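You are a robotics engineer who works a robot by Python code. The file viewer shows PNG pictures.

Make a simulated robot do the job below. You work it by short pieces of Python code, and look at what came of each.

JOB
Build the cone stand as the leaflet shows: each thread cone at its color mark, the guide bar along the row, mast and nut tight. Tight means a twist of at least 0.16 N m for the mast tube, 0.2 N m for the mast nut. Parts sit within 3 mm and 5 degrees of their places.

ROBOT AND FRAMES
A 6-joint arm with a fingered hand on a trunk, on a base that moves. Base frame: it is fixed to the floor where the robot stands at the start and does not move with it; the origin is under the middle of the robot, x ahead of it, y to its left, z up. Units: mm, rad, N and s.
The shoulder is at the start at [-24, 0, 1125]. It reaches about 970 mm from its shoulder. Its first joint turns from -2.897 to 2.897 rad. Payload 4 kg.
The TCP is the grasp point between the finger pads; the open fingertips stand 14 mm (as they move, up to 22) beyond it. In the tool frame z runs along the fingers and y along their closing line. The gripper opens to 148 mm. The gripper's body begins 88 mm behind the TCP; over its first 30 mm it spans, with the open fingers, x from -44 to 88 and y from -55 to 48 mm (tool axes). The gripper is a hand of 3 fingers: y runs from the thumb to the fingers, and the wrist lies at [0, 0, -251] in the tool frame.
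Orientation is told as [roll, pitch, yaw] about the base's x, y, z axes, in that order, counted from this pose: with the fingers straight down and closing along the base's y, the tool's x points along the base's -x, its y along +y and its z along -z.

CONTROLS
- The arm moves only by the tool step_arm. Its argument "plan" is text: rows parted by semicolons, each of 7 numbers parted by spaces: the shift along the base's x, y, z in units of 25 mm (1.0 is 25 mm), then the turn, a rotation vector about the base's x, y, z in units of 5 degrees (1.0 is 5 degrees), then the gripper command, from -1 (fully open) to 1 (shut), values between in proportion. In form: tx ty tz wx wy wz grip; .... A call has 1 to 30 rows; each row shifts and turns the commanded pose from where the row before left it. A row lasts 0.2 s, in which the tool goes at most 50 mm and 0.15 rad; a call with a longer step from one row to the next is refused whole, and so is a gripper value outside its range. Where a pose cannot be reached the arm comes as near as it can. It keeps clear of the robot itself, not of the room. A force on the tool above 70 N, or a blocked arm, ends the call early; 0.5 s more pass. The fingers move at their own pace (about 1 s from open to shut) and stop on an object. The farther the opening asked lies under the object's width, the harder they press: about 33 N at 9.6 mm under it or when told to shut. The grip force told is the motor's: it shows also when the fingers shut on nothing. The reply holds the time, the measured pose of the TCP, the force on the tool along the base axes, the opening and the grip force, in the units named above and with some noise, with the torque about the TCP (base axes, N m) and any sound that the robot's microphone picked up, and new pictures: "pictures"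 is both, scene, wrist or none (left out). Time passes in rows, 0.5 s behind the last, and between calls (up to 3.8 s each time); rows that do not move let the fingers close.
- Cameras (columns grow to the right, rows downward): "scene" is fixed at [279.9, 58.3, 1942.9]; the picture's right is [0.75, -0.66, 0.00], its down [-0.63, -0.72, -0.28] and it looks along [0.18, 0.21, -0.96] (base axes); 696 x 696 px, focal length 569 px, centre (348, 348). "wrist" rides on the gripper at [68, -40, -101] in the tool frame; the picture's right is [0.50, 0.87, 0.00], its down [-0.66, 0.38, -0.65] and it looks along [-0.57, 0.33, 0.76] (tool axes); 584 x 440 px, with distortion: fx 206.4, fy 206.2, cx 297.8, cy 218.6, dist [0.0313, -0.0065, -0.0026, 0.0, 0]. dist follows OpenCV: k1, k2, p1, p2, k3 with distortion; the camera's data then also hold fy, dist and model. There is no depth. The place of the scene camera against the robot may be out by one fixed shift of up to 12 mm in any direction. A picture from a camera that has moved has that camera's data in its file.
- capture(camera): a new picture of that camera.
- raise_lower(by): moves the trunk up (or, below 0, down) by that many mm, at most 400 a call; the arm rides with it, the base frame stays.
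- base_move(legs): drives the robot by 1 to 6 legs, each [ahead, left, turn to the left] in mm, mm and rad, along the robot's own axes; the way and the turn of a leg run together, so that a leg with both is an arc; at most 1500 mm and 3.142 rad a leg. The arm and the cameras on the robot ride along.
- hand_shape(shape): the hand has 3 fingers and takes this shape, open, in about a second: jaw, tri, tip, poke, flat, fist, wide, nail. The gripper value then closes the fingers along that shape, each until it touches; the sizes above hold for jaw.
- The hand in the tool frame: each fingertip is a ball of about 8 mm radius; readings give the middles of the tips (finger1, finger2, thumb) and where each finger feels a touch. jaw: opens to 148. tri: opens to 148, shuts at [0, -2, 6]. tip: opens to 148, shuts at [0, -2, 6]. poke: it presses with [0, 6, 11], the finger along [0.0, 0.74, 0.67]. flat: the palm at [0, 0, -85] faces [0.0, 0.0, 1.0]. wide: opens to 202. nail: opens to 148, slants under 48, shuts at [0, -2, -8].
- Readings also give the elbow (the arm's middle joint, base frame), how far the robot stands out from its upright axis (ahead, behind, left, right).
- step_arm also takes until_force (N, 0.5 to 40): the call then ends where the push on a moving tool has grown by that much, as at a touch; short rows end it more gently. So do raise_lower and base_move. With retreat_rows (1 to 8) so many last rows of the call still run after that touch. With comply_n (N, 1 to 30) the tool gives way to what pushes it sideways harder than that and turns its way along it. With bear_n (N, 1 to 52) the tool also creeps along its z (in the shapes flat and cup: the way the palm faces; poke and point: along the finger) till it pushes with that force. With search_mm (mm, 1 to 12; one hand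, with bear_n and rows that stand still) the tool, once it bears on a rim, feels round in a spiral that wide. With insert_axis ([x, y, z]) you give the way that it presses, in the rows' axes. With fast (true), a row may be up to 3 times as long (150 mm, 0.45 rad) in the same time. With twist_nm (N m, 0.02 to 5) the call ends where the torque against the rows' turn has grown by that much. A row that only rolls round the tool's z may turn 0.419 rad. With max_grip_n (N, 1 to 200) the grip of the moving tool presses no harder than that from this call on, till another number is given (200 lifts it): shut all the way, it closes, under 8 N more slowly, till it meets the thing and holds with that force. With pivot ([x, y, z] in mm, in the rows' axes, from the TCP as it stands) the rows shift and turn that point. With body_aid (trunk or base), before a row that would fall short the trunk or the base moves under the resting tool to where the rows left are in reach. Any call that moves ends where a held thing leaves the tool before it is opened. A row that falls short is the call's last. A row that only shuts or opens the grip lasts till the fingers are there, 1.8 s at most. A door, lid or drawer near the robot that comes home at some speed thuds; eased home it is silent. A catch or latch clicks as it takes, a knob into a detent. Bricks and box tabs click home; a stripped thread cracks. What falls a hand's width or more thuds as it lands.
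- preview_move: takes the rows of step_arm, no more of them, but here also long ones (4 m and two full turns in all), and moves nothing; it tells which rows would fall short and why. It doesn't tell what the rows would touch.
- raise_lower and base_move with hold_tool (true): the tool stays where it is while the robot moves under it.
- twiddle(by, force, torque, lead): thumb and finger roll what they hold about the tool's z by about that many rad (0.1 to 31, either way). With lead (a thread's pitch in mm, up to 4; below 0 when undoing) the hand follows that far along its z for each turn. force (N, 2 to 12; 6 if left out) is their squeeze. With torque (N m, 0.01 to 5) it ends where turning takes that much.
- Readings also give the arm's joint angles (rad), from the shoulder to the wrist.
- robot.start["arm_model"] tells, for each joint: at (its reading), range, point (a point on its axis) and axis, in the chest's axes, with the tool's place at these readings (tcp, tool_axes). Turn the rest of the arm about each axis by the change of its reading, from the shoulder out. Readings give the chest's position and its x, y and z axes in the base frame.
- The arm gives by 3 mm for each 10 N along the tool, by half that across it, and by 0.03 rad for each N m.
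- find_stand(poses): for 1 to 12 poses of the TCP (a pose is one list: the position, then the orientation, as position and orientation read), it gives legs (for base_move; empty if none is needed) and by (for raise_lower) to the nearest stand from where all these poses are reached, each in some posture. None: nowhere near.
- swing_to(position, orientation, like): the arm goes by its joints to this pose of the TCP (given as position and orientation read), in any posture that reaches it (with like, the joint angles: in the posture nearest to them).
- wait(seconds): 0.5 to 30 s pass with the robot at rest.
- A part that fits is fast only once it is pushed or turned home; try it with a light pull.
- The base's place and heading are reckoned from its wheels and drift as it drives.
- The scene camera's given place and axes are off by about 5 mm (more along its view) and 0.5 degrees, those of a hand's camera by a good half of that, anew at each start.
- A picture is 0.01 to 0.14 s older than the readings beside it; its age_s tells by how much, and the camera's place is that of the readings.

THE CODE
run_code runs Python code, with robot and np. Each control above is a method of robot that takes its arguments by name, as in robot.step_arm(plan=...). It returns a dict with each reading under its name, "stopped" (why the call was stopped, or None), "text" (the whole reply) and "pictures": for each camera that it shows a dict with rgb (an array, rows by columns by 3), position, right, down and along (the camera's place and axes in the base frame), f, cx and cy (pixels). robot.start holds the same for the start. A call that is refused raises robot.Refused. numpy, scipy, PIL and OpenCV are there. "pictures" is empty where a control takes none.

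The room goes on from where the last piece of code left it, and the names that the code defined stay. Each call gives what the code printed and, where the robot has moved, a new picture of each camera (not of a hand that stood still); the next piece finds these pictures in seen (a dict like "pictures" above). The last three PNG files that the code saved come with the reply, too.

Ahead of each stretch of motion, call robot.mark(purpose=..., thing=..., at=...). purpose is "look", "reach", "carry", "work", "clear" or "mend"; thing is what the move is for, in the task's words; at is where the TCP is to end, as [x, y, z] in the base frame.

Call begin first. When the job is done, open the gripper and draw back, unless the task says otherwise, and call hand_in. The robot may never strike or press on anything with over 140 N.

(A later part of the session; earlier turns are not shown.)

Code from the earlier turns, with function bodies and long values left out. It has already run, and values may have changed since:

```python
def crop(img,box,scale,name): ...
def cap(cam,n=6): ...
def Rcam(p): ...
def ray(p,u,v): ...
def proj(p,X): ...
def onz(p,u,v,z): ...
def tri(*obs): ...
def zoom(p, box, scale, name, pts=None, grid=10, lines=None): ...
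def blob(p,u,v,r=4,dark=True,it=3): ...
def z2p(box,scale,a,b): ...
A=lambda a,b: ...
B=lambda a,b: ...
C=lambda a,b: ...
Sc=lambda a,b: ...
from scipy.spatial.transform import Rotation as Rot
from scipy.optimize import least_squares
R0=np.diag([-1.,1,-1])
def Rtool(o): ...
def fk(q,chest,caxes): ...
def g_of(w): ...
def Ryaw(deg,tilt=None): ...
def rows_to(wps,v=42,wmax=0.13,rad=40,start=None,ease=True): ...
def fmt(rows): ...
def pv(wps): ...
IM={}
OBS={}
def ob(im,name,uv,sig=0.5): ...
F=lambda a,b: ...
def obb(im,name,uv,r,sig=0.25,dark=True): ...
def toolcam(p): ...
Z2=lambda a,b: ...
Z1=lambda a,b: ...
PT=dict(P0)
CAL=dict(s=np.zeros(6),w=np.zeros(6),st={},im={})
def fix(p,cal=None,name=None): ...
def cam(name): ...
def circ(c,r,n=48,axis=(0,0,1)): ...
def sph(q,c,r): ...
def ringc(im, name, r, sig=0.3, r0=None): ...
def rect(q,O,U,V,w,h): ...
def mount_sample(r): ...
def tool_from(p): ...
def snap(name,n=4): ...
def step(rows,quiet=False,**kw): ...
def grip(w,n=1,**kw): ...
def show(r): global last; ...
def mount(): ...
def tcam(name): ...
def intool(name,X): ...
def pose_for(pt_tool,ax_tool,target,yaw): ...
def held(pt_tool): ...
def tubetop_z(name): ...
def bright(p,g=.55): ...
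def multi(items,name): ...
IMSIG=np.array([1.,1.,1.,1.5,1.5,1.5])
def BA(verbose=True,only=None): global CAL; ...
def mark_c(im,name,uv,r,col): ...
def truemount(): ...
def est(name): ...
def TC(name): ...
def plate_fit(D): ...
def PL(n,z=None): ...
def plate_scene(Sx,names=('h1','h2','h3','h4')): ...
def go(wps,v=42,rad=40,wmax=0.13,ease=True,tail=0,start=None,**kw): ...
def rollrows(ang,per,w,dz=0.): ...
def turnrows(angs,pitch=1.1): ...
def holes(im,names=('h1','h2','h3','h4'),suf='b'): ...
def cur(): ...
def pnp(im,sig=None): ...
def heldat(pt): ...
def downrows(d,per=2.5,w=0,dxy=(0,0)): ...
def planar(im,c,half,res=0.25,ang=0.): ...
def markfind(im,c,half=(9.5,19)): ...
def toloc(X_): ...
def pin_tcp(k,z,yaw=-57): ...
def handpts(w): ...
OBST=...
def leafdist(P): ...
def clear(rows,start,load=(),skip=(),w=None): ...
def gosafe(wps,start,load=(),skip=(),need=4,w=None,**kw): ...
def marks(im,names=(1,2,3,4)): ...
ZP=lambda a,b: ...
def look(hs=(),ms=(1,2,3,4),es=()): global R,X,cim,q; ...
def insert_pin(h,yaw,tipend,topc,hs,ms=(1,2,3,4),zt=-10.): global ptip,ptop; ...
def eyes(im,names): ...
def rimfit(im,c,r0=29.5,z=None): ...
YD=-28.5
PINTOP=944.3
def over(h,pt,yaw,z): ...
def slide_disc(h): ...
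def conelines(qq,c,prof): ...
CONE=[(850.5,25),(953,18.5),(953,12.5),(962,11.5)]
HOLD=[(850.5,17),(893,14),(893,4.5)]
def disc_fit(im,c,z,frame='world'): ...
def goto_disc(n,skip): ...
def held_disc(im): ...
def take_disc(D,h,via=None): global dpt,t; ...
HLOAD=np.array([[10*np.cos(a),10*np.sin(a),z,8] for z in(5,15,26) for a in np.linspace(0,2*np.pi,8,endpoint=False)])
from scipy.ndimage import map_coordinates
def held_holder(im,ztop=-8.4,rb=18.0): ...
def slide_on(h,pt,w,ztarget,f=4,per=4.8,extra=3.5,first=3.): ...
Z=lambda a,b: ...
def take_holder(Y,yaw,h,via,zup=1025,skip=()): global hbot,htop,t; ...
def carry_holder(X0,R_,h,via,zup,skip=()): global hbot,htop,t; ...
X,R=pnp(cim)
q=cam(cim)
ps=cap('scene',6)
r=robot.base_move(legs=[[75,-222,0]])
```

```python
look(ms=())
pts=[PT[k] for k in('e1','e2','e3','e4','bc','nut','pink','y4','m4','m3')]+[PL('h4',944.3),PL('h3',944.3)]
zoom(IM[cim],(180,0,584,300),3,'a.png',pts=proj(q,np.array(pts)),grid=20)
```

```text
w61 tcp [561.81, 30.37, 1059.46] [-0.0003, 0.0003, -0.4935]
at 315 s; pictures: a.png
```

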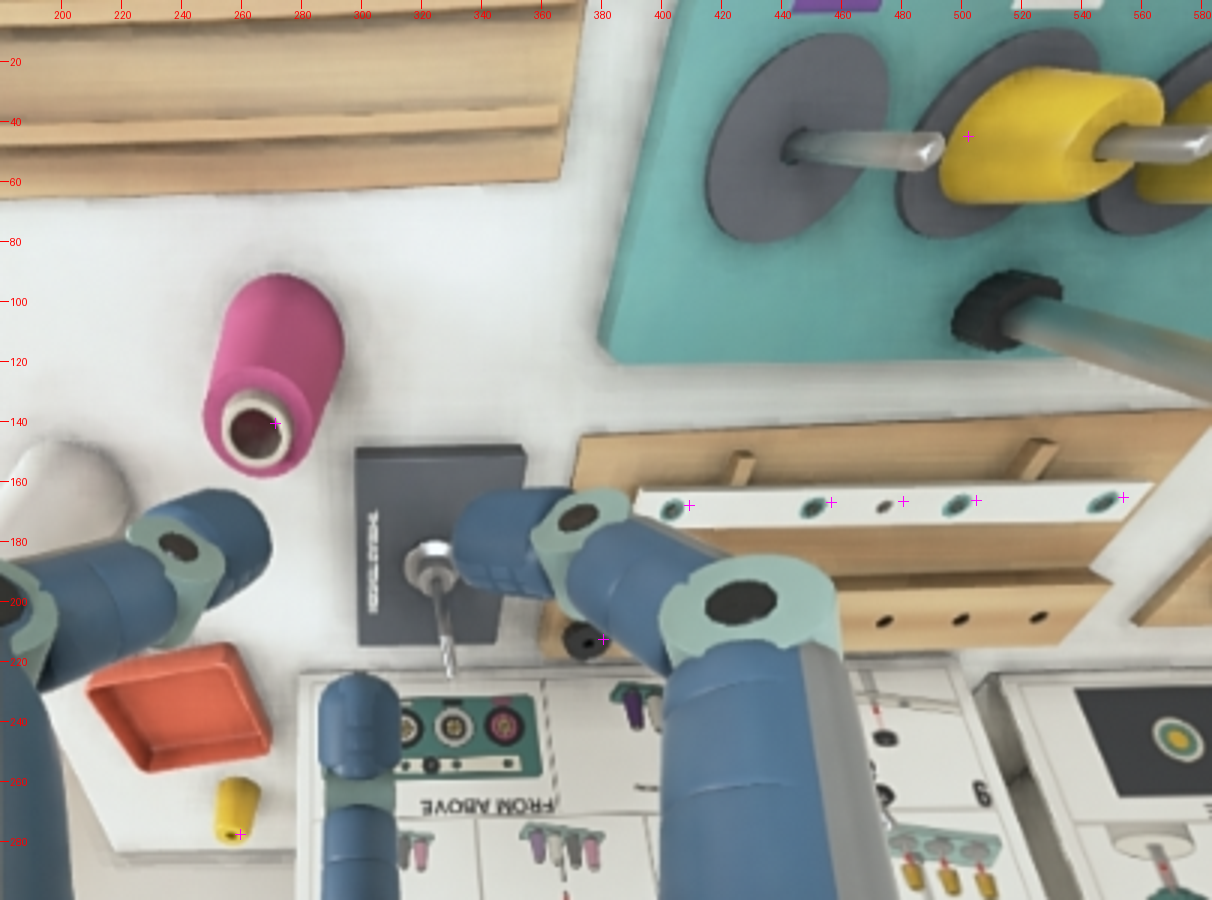

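```python
box=(180,0,584,300)
cl={'e4':(673,510),'e3':(814,508),'bc':(884,506),'e2':(957,505),'e1':(1103,502),'r3':(884,621),'r2':(961,619),'r1':(1038,617),'nut':(587,643),'pink':(256,430),'y4':(232,835)}
for k,v in cl.items(): ob(cim,k,z2p(box,3,*v),.5)
PT['p4c']=PL('h4',874.3); ob(cim,'p4c',z2p(box,3,797,146),1.5)
def fitstand(ims,st):
    def res(e):
        c=dict(CAL); c['st']=dict(CAL['st']); c['st'][st]=e; out=[]
        for im in ims:
            o=[(PT[k[1]],v[0],v[1]) for k,v in OBS.items() if k[0]==im and k[1] in PT]
            out.append(((proj(fix(IM[im],c,None),np.array([a[0] for a in o]))-np.array([a[1] for a in o]))/np.array([a[2] for a in o])[:,None]).ravel())
        return np.r_[np.concatenate(out),e/np.array([15,15,1,1,1,8])]
    s=least_squares(res,np.zeros(6),loss='soft_l1',f_scale=2); CAL['st'][st]=s.x; print(s.x,np.round(s.fun,1)); return s.x
fitstand([cim],2); X,R=pnp(cim); q=cam(cim)
print(onz(q,*OBS[(cim,'y4')][0],892.7),onz(q,*OBS[(cim,'pink')][0],961.8))
```

```text
[-3.   6.8  0.8 -0.1 -0.   0.8] [ 0.3 -0.1 -0.1 -0.4  0.8  0.1  0.3  0.2  0.   0.5 -0.3  0.  -0.6  0.  -0.3 -0.1  1.6 -0.3 -0.6  0.3 -0.2  0.1 -0.7 -0.7 -0.2  0.5  0.8 -0.1 -0.
  0.1]
w61 corr [-0.  -0.   0.2 -0.1  0.1 -0.1] res 1.6 tcp [558.97, 37.25, 1060.42] [-0.0006, 0.0003, -0.4927]
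[890.7 -47.9 892.7] [556.1   3.9 961.8]
at 315 s; pictures: none, as the robot has not moved
```

```python
Y=np.array([890.8,-48.0]); RY=Rot.from_rotvec([0.10,-0.04,0])*Ryaw(3)
tz=RY.as_matrix()@R0@np.array([0,0,1.]); print(tz)
Xg=np.r_[Y,878.9]-tz*5.5; print(Xg)
Xh=Xg+[0,0,62]
wps=[((720,-60,1050),RY,44),((880,-55,1000),RY,44),(Xh,RY,44),(Xg,RY,44)]
rows,_=rows_to(wps,start=(X,R)); clear(rows,(X,R)); print(len(rows))
print(robot.preview_move(plan=fmt(rows))['text'])
qs=fix(ps)
for uv in [(578,357),(622,380),(600,420),(554,393)]: print(onz(qs,*uv,885))
```

```text
[ 0.   0.1 -1. ]
[890.6 -48.5 884.4]
clearance {'leaf': (24, 10)}
13
every row is in reach
fingertips at the last pose, as now bent (base frame): [[869.0, -40.0, 877.0], [919.0, -39.0, 879.0], [896.0, -84.0, 874.0]]
[809.6 -18.2 885. ]
[ 838.6 -103.6  885. ]
[ 749.9 -126.8  885. ]
[723.3 -35.7 885. ]
at 315 s; pictures: scene, wrist
```

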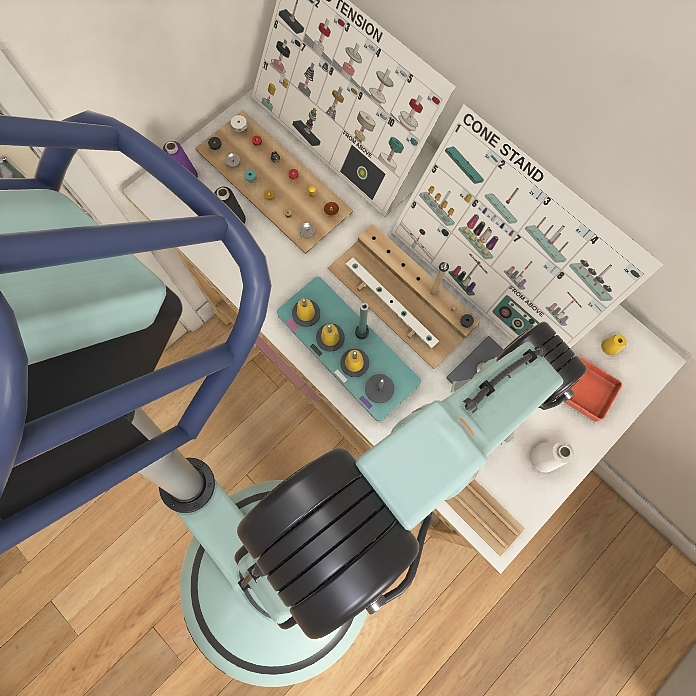

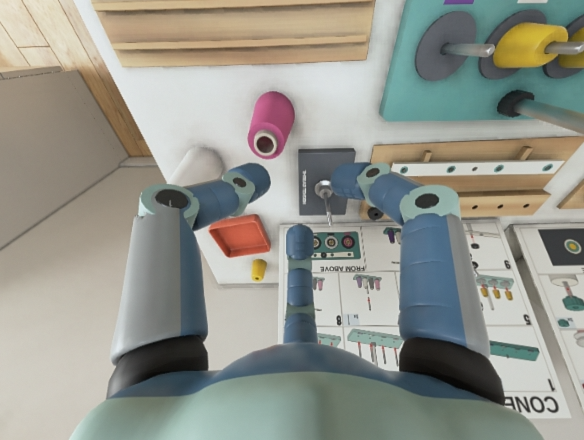

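```python
robot.mark(purpose='reach',thing='cone holder',at=[891,-48,884])
wps=[((720,-75,1050),RY,44),((870,-68,1005),RY,44),(Xh,RY,44)]
r=gosafe(wps,(X,R),v=38)
look(ms=())
zoom(IM[cim],(200,80,420,280),5,'a.png',lines=conelines(q,Y,HOLD))
```

```text
clearance {'leaf': (23, 12)}
t 318.0 pos [894.9, -52.9, 945.5] ori [0.096, -0.042, 0.052] F [0.1, 0.5, 0.4] T [0.01, -0.02, -0.01] w 43.4 ff 0.0 stopped: None
w62 tcp [893.21, -54.81, 946.04] [0.0948, -0.0418, 0.0508]
at 318 s; pictures: scene, wrist, a.png
```

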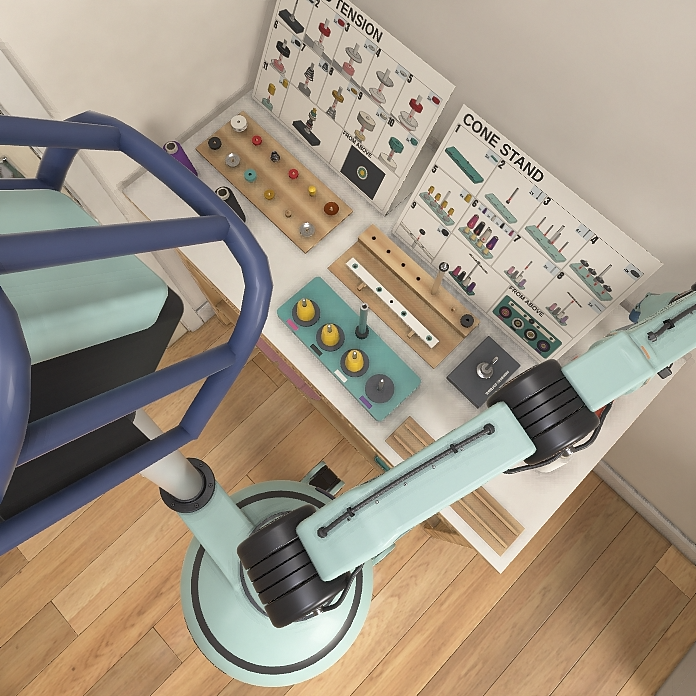

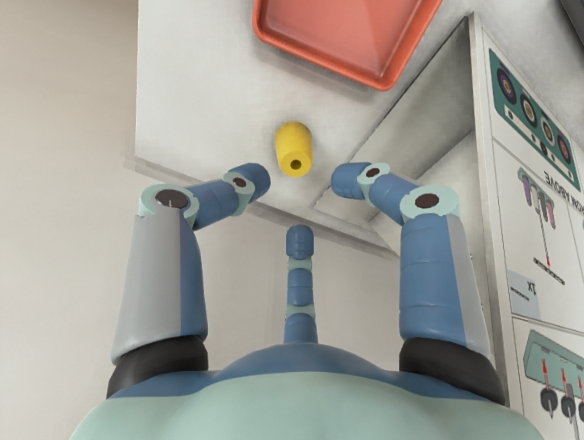

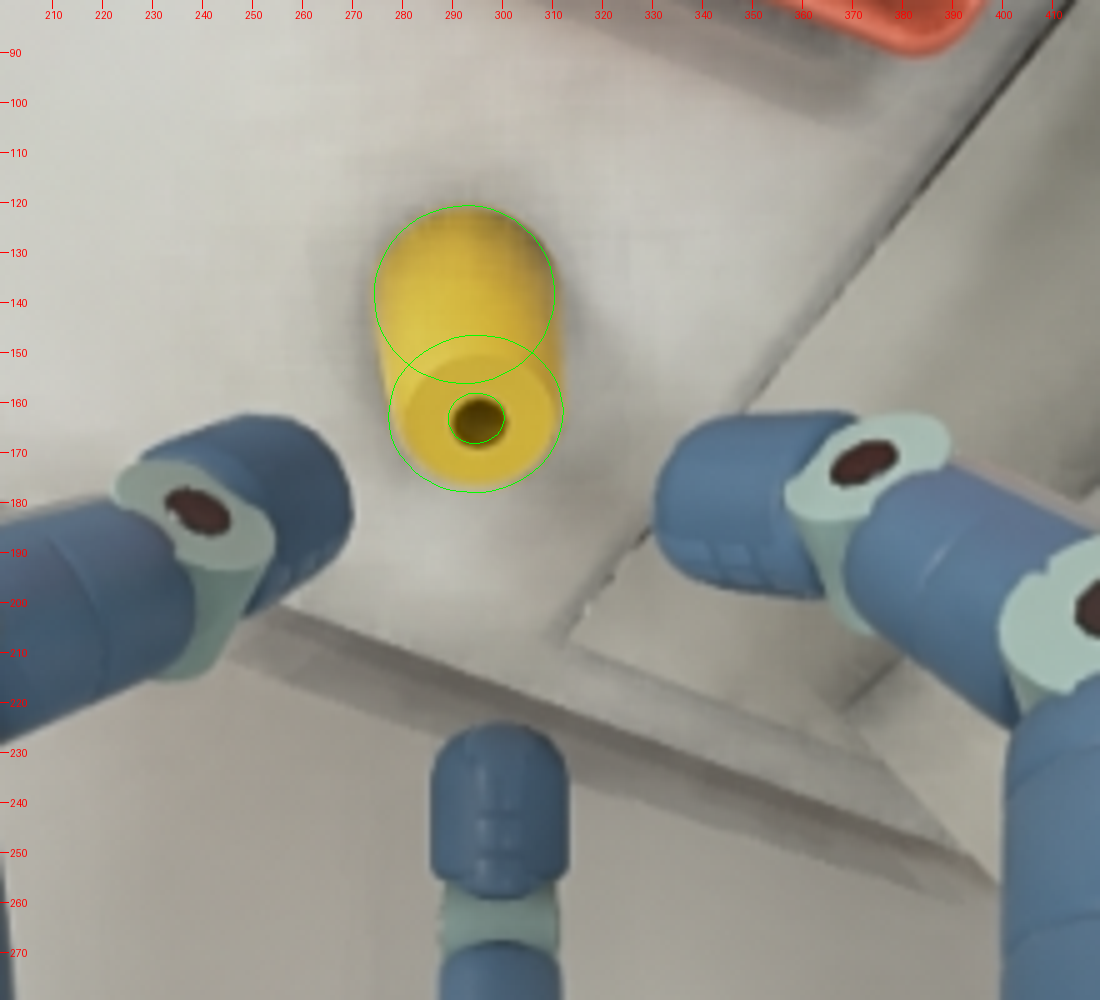

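```python
uv=blob(IM[cim],295.5,164,r=7); Yt=onz(q,*uv,892.7); print(X,Yt)
Xg=np.r_[Yt[:2],878.9]-tz*5.5
r=gosafe([(Xg,RY,44)],(X,R),v=26)
r=grip(10,max_grip_n=10); print(r['fingertips'],r.get('touch'))
look(ms=()); print(X)
zoom(IM[cim],(220,100,400,280),5,'a.png',lines=conelines(q,Yt,HOLD))
```

```text
[890.5 -47.6 946.9] [891.2 -47.1 892.7]
clearance {'leaf': (22, 0)}
t 319.4 pos [895.4, -55.6, 883.5] ori [0.104, -0.049, 0.052] F [-0.6, 0.0, 1.0] T [-0.03, 0.0, -0.03] w 43.4 ff 0.1 stopped: None
t 320.4 pos [895.2, -55.5, 883.4] ori [0.104, -0.049, 0.052] F [0.0, -0.3, -0.5] T [-0.03, -0.01, 0.04] w 27.1 ff 9.4 stopped: None
  extra: {'mean force': [0.1, -0.15, 0.6], 'touch': [[13.8, 6.8, 6.0], [-12.6, 7.0, 5.2], [0.4, -15.0, 5.9]]}
[[18.6, 10.7, 5.5], [-16.7, 10.0, 5.7], [-0.4, -21.0, 5.4]] [[13.8, 6.8, 6.0], [-12.6, 7.0, 5.2], [0.4, -15.0, 5.9]]
w63 tcp [892.94, -55.0, 883.21] [0.1016, -0.0479, 0.0525]
[890.2 -47.8 884. ]
at 320 s; pictures: scene, wrist, a.png
```

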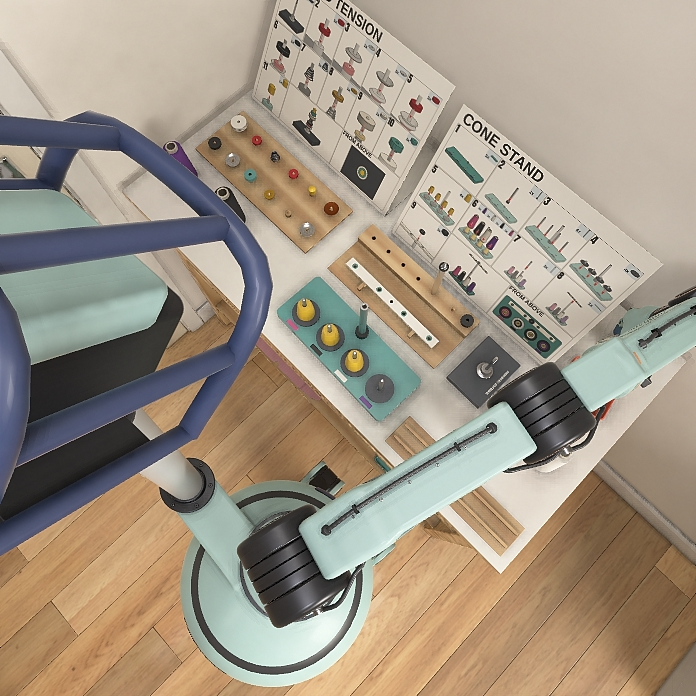

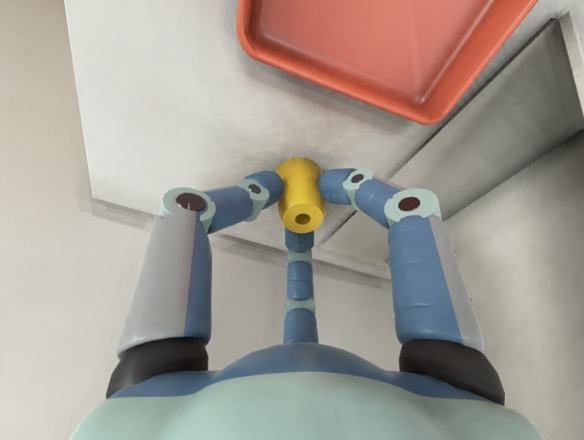

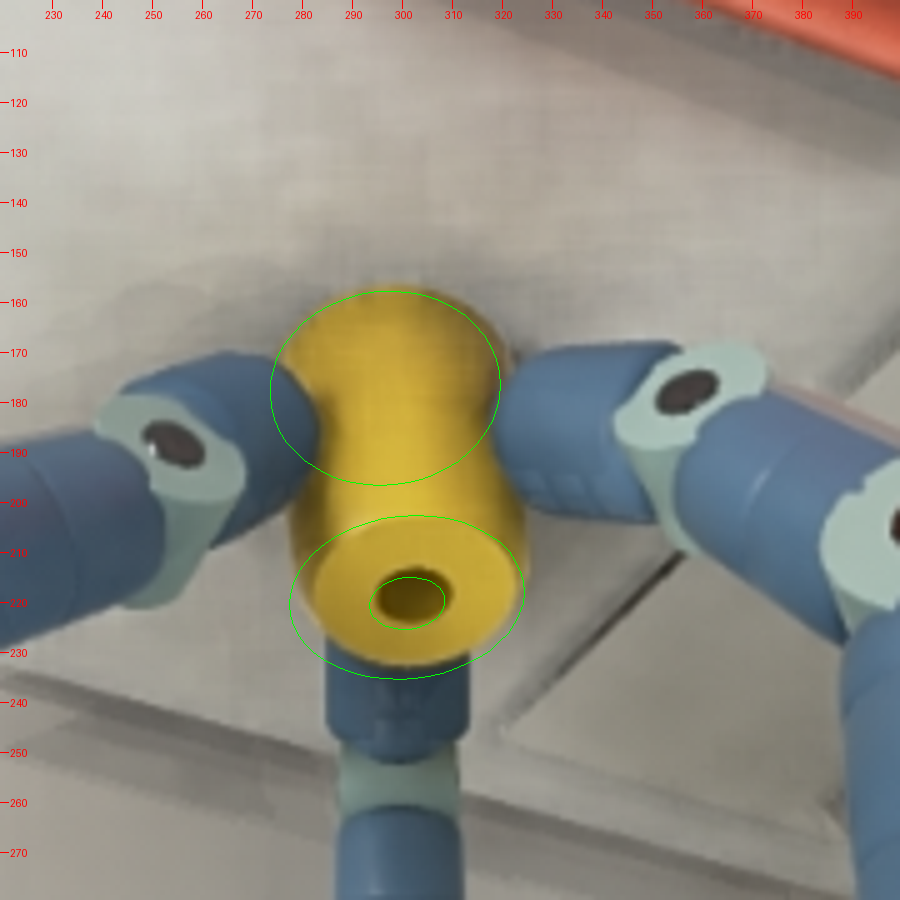

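```python
Rg=R; Xg=X.copy(); M=Rg.as_matrix()@R0
tt=onz(q,*blob(IM[cim],302,218.5,r=10),892.7); htop=M.T@(tt-Xg); hbot=M.T@(tt-[0,0,42.3]-Xg); print(htop,hbot)
robot.mark(purpose='carry',thing='cone holder',at=[485,188,908])
ov=lambda z:np.r_[PL('h4')[:2]-(M@hbot)[:2],z]
wps=[((Xg[0]-6,Xg[1]-8,990),Rg,10),((720,-55,1045),Rg,10),((560,60,1045),Rg,10),(ov(1020),Rg,10),(ov(985),Rg,10)]
rows,_=rows_to(wps,start=(X,R),v=38,rad=[40,60,60,15]); print(robot.preview_move(plan=fmt(rows[:30]))['text'],len(rows))
r=gosafe(wps,(X,R),load=HLOAD,w=28,v=38,rad=[40,60,60,15])
look(); t=TC(cim); ax=(hbot-htop)/42.3
zoom(IM[cim],(240,120,360,260),7,'a.png',lines=[proj(t,circ(htop,4.4,axis=ax)),proj(t,circ(htop,12,axis=ax)),proj(t,circ(hbot,18,axis=ax)),proj(q,circ(PL('h4',874.3),4))])
print(heldat(hbot)-PL('h4',PINTOP),heldat(htop)-PL('h4',PINTOP))
```

```text
[-0.1  1.4 -8.6] [ 1.9 -2.9 33.5]
every row is in reach
fingertips at the last pose, as now bent (base frame): [[472.0, 192.0, 977.0], [507.0, 191.0, 980.0], [491.0, 161.0, 976.0]] 19
clearance {'pin4': (6, 18), 'leaf': (27, 2)}
t 324.7 pos [489.8, 180.7, 983.1] ori [0.104, -0.049, 0.052] F [-1.0, 0.4, 0.3] T [-0.03, 0.03, -0.01] w 28.7 ff 9.9 stopped: None
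  extra: {'touch': [[13.8, 7.5, 4.5], [-13.8, 7.2, 4.6], [1.5, -16.0, 6.3]]}
w64 tcp [489.42, 177.6, 985.33] [0.1034, -0.0483, 0.0515]
  m1 [0.64, 1.99]  m2 [0.86, 0.85]  m3 [0.89, -0.37]  m4 [1.16, -1.02]
w64 corr [-0.6  1.6 -2.1 -0.6  0.4 -0.8] res 1.1 tcp [485.88, 185.89, 983.98] [0.1027, -0.0479, 0.0515]
[ 0.7 -1.6  6.1] [ 0.7 -1.7 48.4]
at 325 s; pictures: scene, wrist, a.png
```

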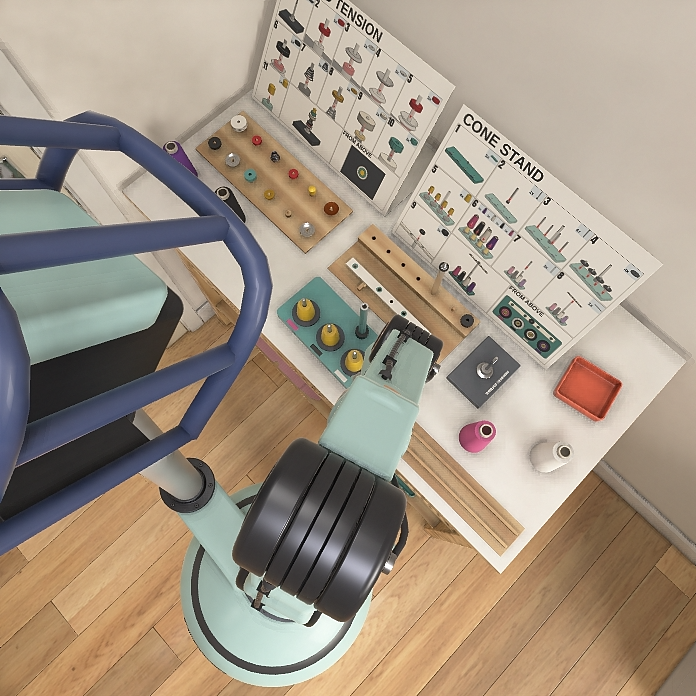

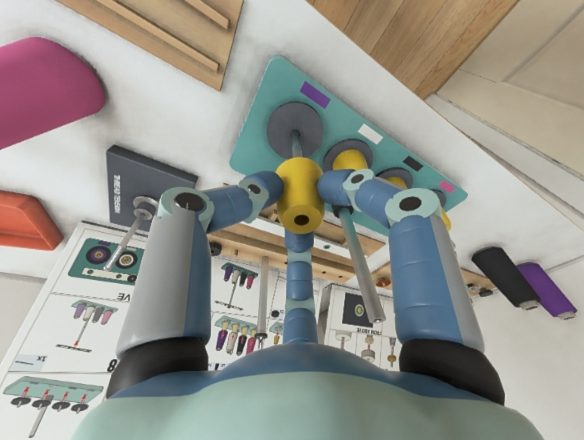

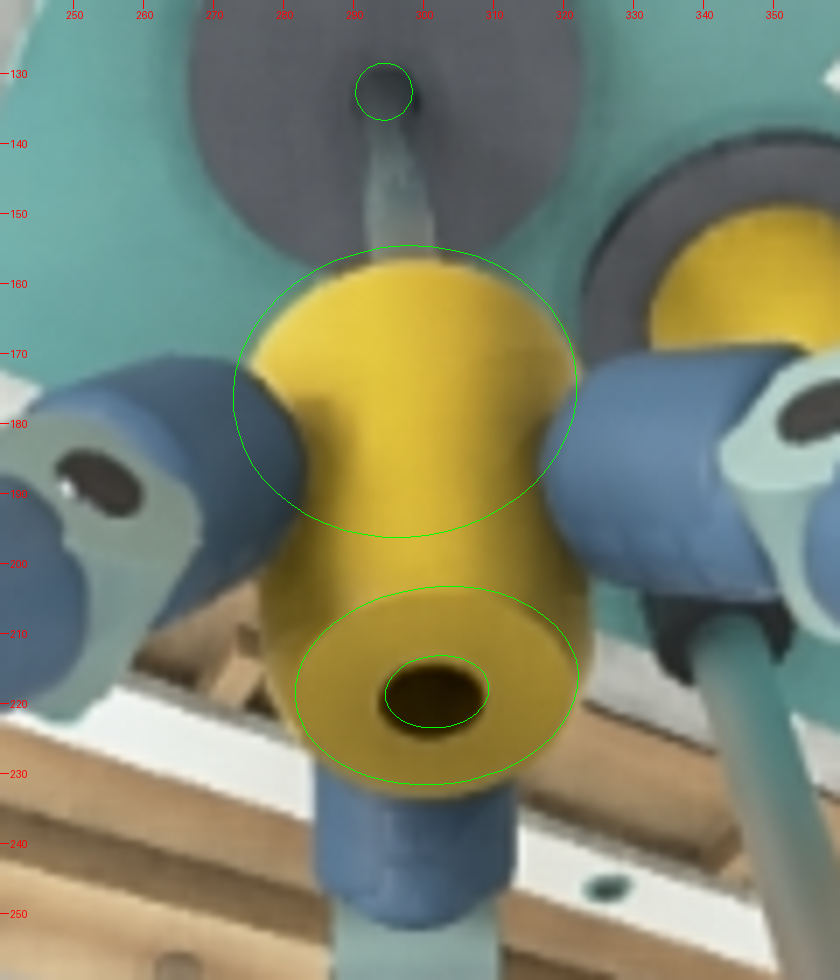

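```python
zt=heldat(htop)[2]; tt=onz(q,*blob(IM[cim],300.7,219.7,r=10),zt)
g=IM[cim]['rgb'].astype(np.float32); Yl=g[...,0]-g[...,2]; cb=heldat(hbot)
for _ in range(3):
    pts=[]
    for a in np.radians(np.arange(213-60,213+61,4)):
        s=np.linspace(14.5,21.5,71); P=cb+np.c_[s*np.cos(a),s*np.sin(a),0*s]; uv=proj(q,P); v=map_coordinates(Yl,[uv[:,1],uv[:,0]],order=1); hi,lo=np.median(v[:8]),np.median(v[-8:])
        if hi>25 and hi-lo>25: pts.append(uv[np.argmax(v<(lo+hi)/2)])
    Pw=np.array([onz(q,*p,cb[2])[:2] for p in pts]); s=least_squares(lambda c_:np.linalg.norm(Pw-c_,axis=1)-18,cb[:2],loss='soft_l1',f_scale=.2); cb=np.r_[s.x,cb[2]]
print(tt-PL('h4',PINTOP),cb-PL('h4',PINTOP),len(pts),s.fun.std())
hbot=(R.as_matrix()@R0).T@(cb-X)
if np.hypot(*(cb-tt)[:2])<2.5:
    r=slide_on('h4',hbot,10,874.3)
    look(); print(heldat(hbot)-PL('h4',874.3))
```

```text
[ 1.8 -1.5 48.4] [ 1.9 -0.4  6.1] 31 0.09745537263229037
t 329.0 pos [489.0, 181.1, 906.3] ori [0.103, -0.048, 0.051] F [-0.6, 0.6, 0.4] T [0.02, 0.02, 0.0] w 28.7 ff 9.8 stopped: stopped in row 18: the force on the tool changed by as much as was asked; the commanded pose now lies on the row's line, as far along as the tool got
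  extra: {'touch': [[13.9, 7.3, 5.0], [-12.9, 6.3, 5.5], [1.8, -15.4, 6.2]], 'stopped in row 18': "the force on the tool changed by as much as was asked; the commanded pose now lies on the row's line, as far along as the tool got"}
[[18.5, 10.3, 4.4], [-17.9, 9.3, 5.3], [0.0, -19.9, 4.4]]
w65 tcp [486.38, 179.67, 907.62] [0.1015, -0.0481, 0.0521]
  m1 [-1.38, 1.62]  m2 [-1.42, 1.77]  m3 [-1.04, 0.04]  m4 [-0.67, -0.28]
w65 corr [ 1.   0.9 -1.2 -0.3 -0.2 -2.2] res 2.3 tcp [484.56, 187.18, 907.23] [0.1011, -0.0483, 0.0508]
[ 0.6  0.9 -0.7]
at 329 s; pictures: scene, wrist
```

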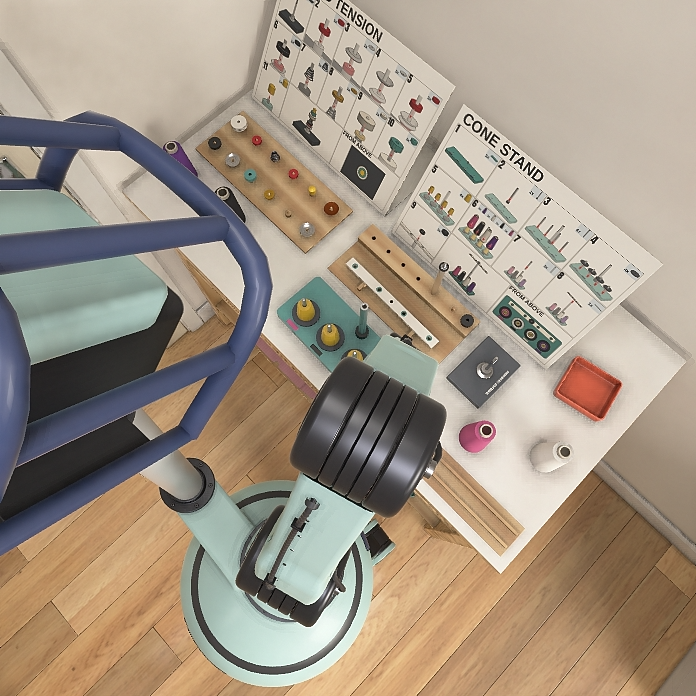

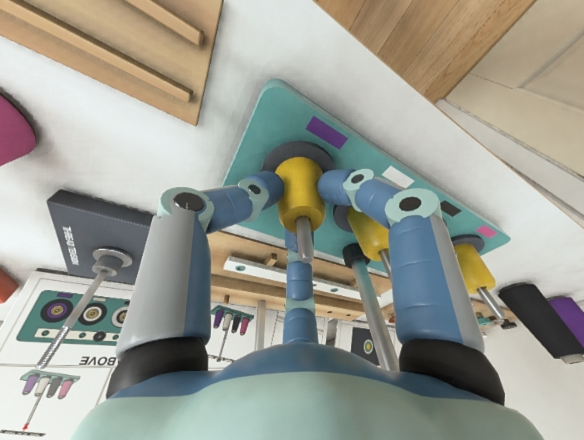

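```python
robot.mark(purpose='clear',thing='cone holder',at=[485,188,990])
r=grip(44)
robot.mark(purpose='reach',thing='pink thread cone',at=[556,4,948])
Y=np.array([556.2,3.7])
r=gosafe([((X[0],X[1]-3,1010),R,44),((Y[0]-15,Y[1]+40,1015),YD,60),((Y[0],Y[1],998),YD,60)],(X,R),skip=('pin4',),v=38,rad=[30,30])
look(ms=(3,4)); print(X)
CONE=[(850.5,25.5),(954,18),(961.8,10.5),(961.8,8.5)]
zoom(IM[cim],(220,80,400,260),5,'a.png',lines=conelines(q,Y,CONE))
```

```text
t 330.3 pos [487.5, 180.9, 906.0] ori [0.102, -0.048, 0.053] F [0.8, -0.1, 0.1] T [0.02, 0.0, -0.01] w 42.7 ff 0.1 stopped: None
  extra: {'mean force': [-0.07, -0.13, 0.32]}
clearance {'pink': (26, 9)}
t 332.7 pos [559.7, -2.3, 996.5] ori [0.004, 0.001, -0.503] F [0.4, 0.9, 0.1] T [-0.03, 0.01, 0.03] w 57.9 ff 0.0 stopped: None
w66 tcp [557.96, -2.58, 997.65] [0.004, 0.0001, -0.5026]

[555.2   4.3 998.5]
at 333 s; pictures: scene, wrist, a.png
```

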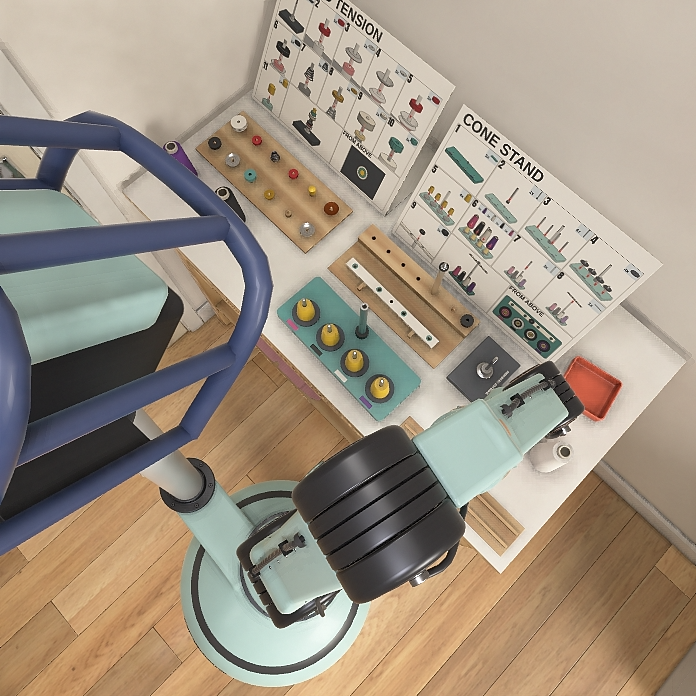

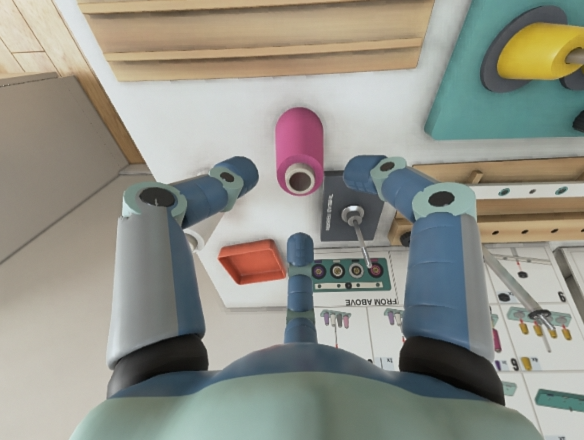

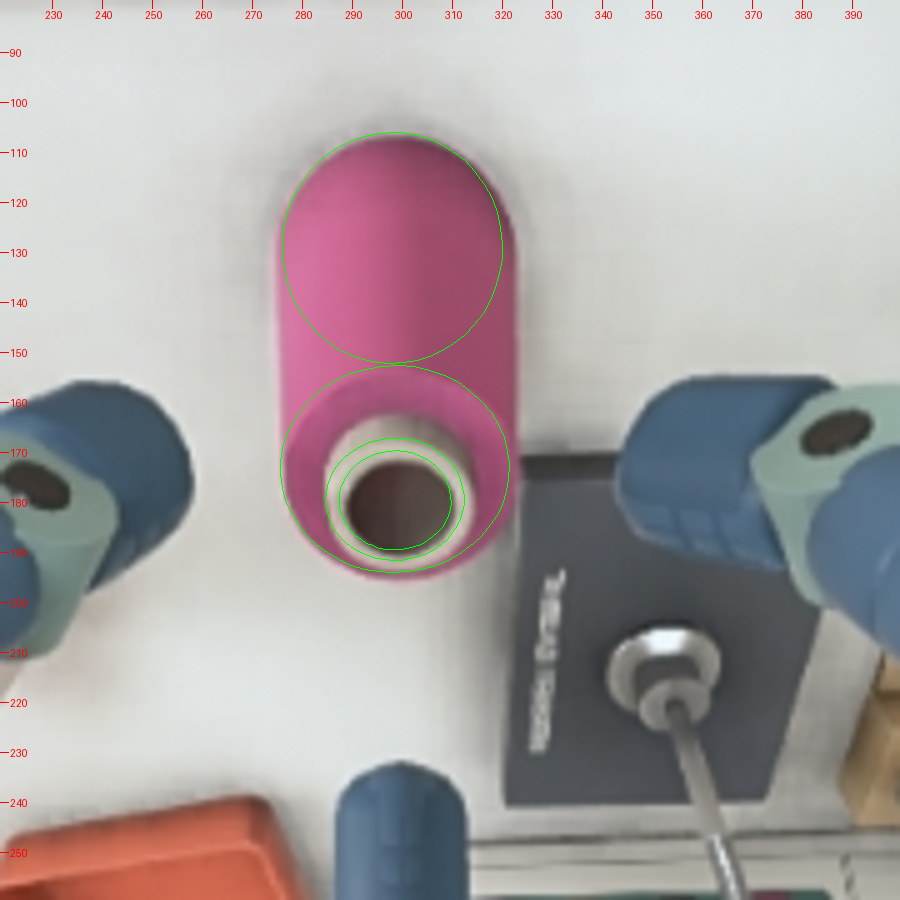

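```python
def conetop(z=961.8,guess=None):
    c=np.r_[guess,z]; g=IM[cim]['rgb'].astype(np.float32).min(2)
    for _ in range(3):
        pts=[]
        for a in np.radians(np.arange(0,360,10)):
            s=np.linspace(5,10,51); uv=proj(q,c+np.c_[s*np.cos(a),s*np.sin(a),0*s]); v=map_coordinates(g,[uv[:,1],uv[:,0]],order=1); d=np.gradient(v); k=np.argmax(d)
            if 2<k<49: pts.append(uv[k])
        Pw=np.array([onz(q,*p,z)[:2] for p in pts]); s=least_squares(lambda c_:np.linalg.norm(Pw-c_[:2],axis=1)-c_[2],np.r_[c[:2],8],loss='soft_l1',f_scale=.2); c=np.r_[s.x[:2],z]
    print('cone top',c,'r',round(s.x[2],2),len(pts),round(s.fun.std(),2)); return c
Yt=conetop(guess=Y)
Xg=np.array([Yt[0],Yt[1],948.]); RD=Ryaw(YD)
r=gosafe([(Xg,RD,60)],(X,R),v=26,skip=('pink',))
r=grip(15,max_grip_n=14); print(r['fingertips'])
look(ms=()); print(X); ct=conetop(guess=Yt[:2])
zoom(IM[cim],(220,100,400,300),5,'a.png',lines=conelines(q,ct,CONE))
```

```text
cone top [557.5   4.6 961.8] r 8.34 36 0.23
clearance {}
t 333.9 pos [561.9, -1.6, 946.2] ori [0.001, 0.002, -0.493] F [0.3, -0.7, 0.4] T [0.0, -0.02, -0.01] w 57.9 ff 0.1 stopped: None
t 335.0 pos [561.8, -1.6, 946.3] ori [0.001, 0.002, -0.493] F [0.0, -0.4, -0.7] T [0.01, 0.0, -0.02] w 32.6 ff 14.4 stopped: None
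  extra: {'mean force': [-0.2, -0.31, 0.34], 'touch': [[17.4, 8.9, 6.6], [-17.1, 9.9, 6.6], [0.5, -19.3, 6.1]]}
[[21.5, 11.7, 7.1], [-21.4, 11.4, 5.2], [0.0, -23.8, 5.5]]
w67 tcp [560.26, -2.47, 947.46] [-0.0003, 0.002, -0.4926]
[557.5   4.4 948.3]
cone top [560.2   4.9 961.8] r 8.41 36 0.18
at 335 s; pictures: scene, wrist, a.png
```

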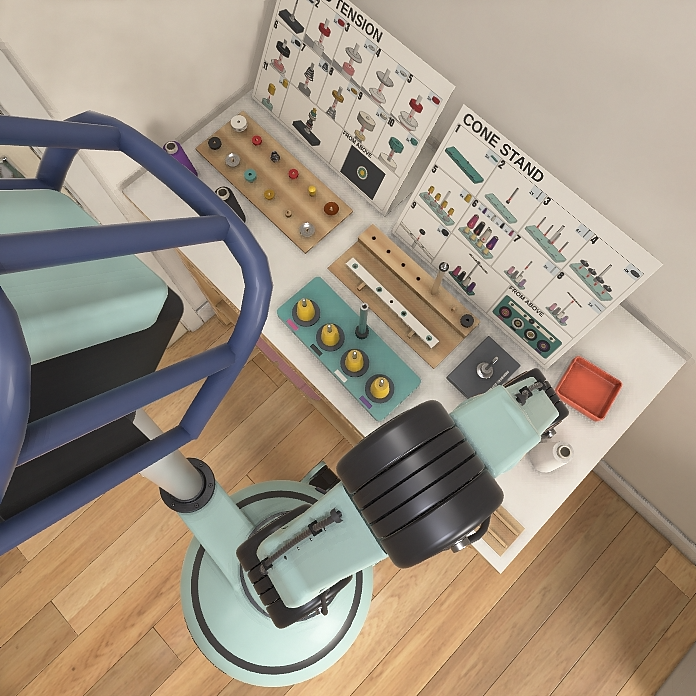

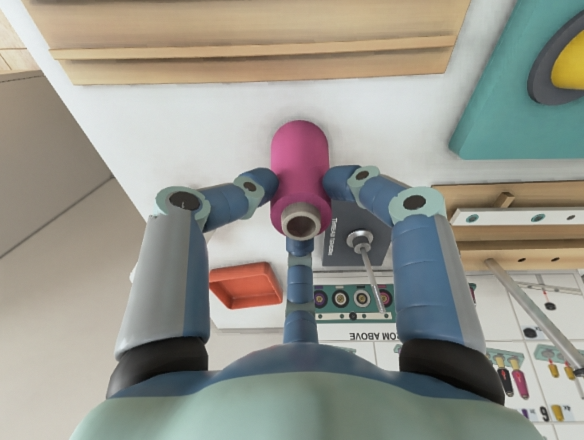

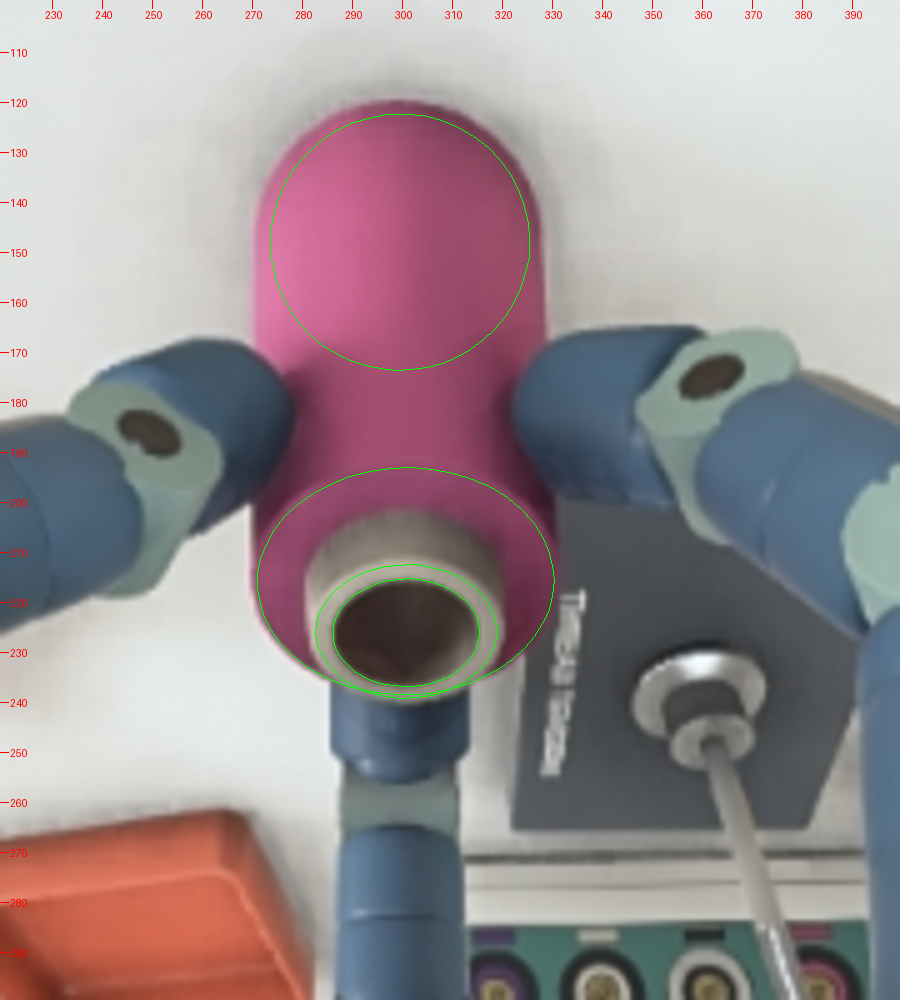

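```python
CLOAD=np.array([[ (rr-8)*np.cos(a),(rr-8)*np.sin(a),z,8] for z,rr in[(90,27),(70,25.5),(50,24),(30,22),(10,20)] for a in np.linspace(0,2*np.pi,12,endpoint=False)])
for i in range(1,5): OBST['pin%d'%i]=(*PL('h%d'%i)[:2],4,945)
del OBST['pink']
refcone=cim
robot.mark(purpose='carry',thing='pink thread cone',at=[479,398,972])
H=PL('h1')
r=gosafe([((Xg[0],Xg[1],1060),RD,15),((470,170,1070),RD,15),((470,330,1070),RD,15),((H[0],H[1],1066),RD,15),((H[0],H[1],1050),RD,15)],(X,R),load=CLOAD,w=38,v=38,rad=[45,60,40,8])
r=robot.wait(seconds=0.5) if False else r
look(); t=TC(cim)
multi([(IM[refcone],(240,90,360,260),5,None),(IM[cim],(240,90,360,260),5,[proj(q,circ(PL('h1',874.3),18)),proj(q,circ(PL('h1',916.6),12)),proj(q,circ(PL('h1',944.3),3))])],'a.png')
```

```text
clearance {'pin1': (13, 15), 'pin2': (26, 13), 'pin4': (26, 8), 'pin3': (27, 11)}
t 338.7 pos [484.5, 390.6, 1049.6] ori [-0.004, -0.003, -0.5] F [0.4, 0.4, -0.9] T [0.0, -0.01, 0.01] w 33.1 ff 13.7 stopped: None
  extra: {'touch': [[16.4, 9.3, 6.5], [-17.5, 11.0, 6.0], [0.2, -18.1, 5.6]]}
w68 tcp [482.93, 390.17, 1049.92] [-0.0049, -0.0045, -0.5006]
  m1 [-0.31, -0.04]  m2 [-0.02, -0.22]  m3 [-0.12, -0.95]  m4 [0.17, -0.31]
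w68 corr [ 0.2  0.2 -0.3  0.1 -0.1 -0.8] res 1.8 tcp [480.02, 397.15, 1050.35] [-0.0048, -0.0046, -0.5005]
at 339 s; pictures: scene, wrist, a.png
```

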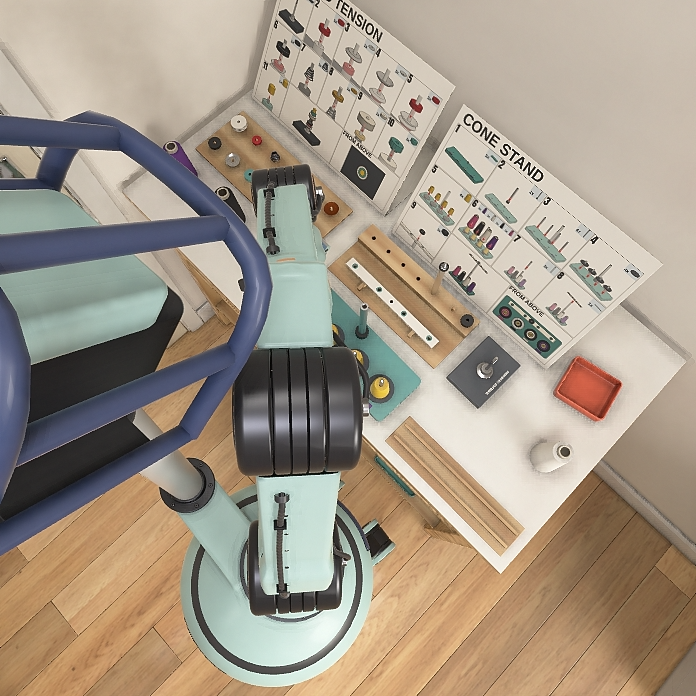

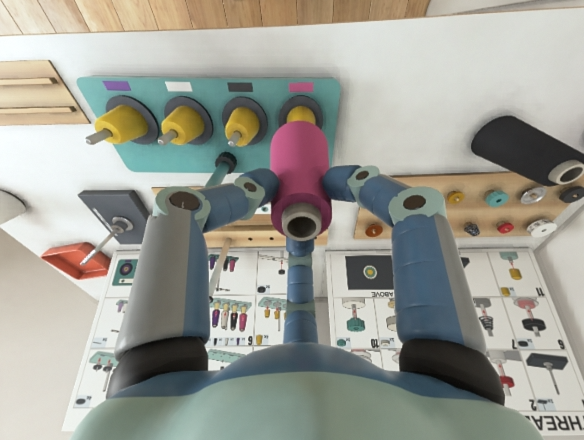

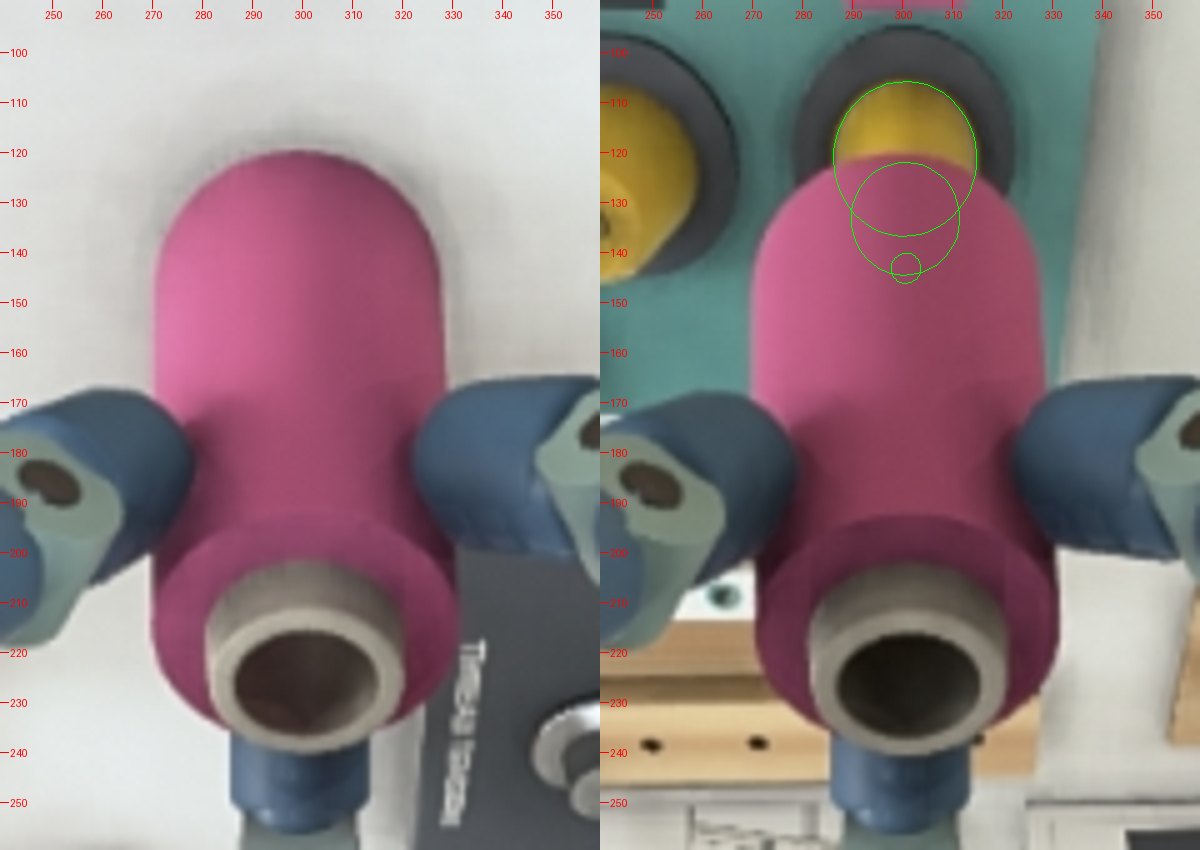

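```python
cbot=np.array([0.1,0,97.7])
r=slide_on('h1',cbot,15,874.3,f=4)
look(); print(heldat(cbot)-PL('h1',874.3))
zoom(IM[cim],(220,70,400,260),5,'a.png',lines=[proj(q,circ(PL('h1',874.3),28))])
```

```text
t 343.2 pos [483.2, 393.2, 969.6] ori [-0.004, -0.001, -0.5] F [0.4, -1.0, -0.3] T [0.0, 0.05, -0.01] w 33.2 ff 14.1 stopped: stopped in row 19: the force on the tool changed by as much as was asked; the commanded pose now lies on the row's line, as far along as the tool got
  extra: {'touch': [[17.0, 9.8, 6.1], [-16.8, 9.9, 5.4], [0.4, -19.6, 6.2]], 'stopped in row 19': "the force on the tool changed by as much as was asked; the commanded pose now lies on the row's line, as far along as the tool got"}
[[21.3, 11.5, 5.5], [-21.4, 11.4, 5.2], [-0.2, -24.2, 6.1]]
w69 tcp [479.88, 392.43, 970.13] [-0.0031, -0.0008, -0.4992]
  m1 [-3.39, 0.38]  m2 [-2.93, 0.65]  m3 [-3.02, 0.32]  m4 [-2.74, 1.4]
w69 corr [ 2.8 -0.2  0.7 -0.5 -0.8 -1.5] res 2.4 tcp [479.66, 398.93, 971.68] [-0.0031, -0.0018, -0.4999]
[ 0.1  0.6 -0.3]
at 343 s; pictures: scene, wrist, a.png
```

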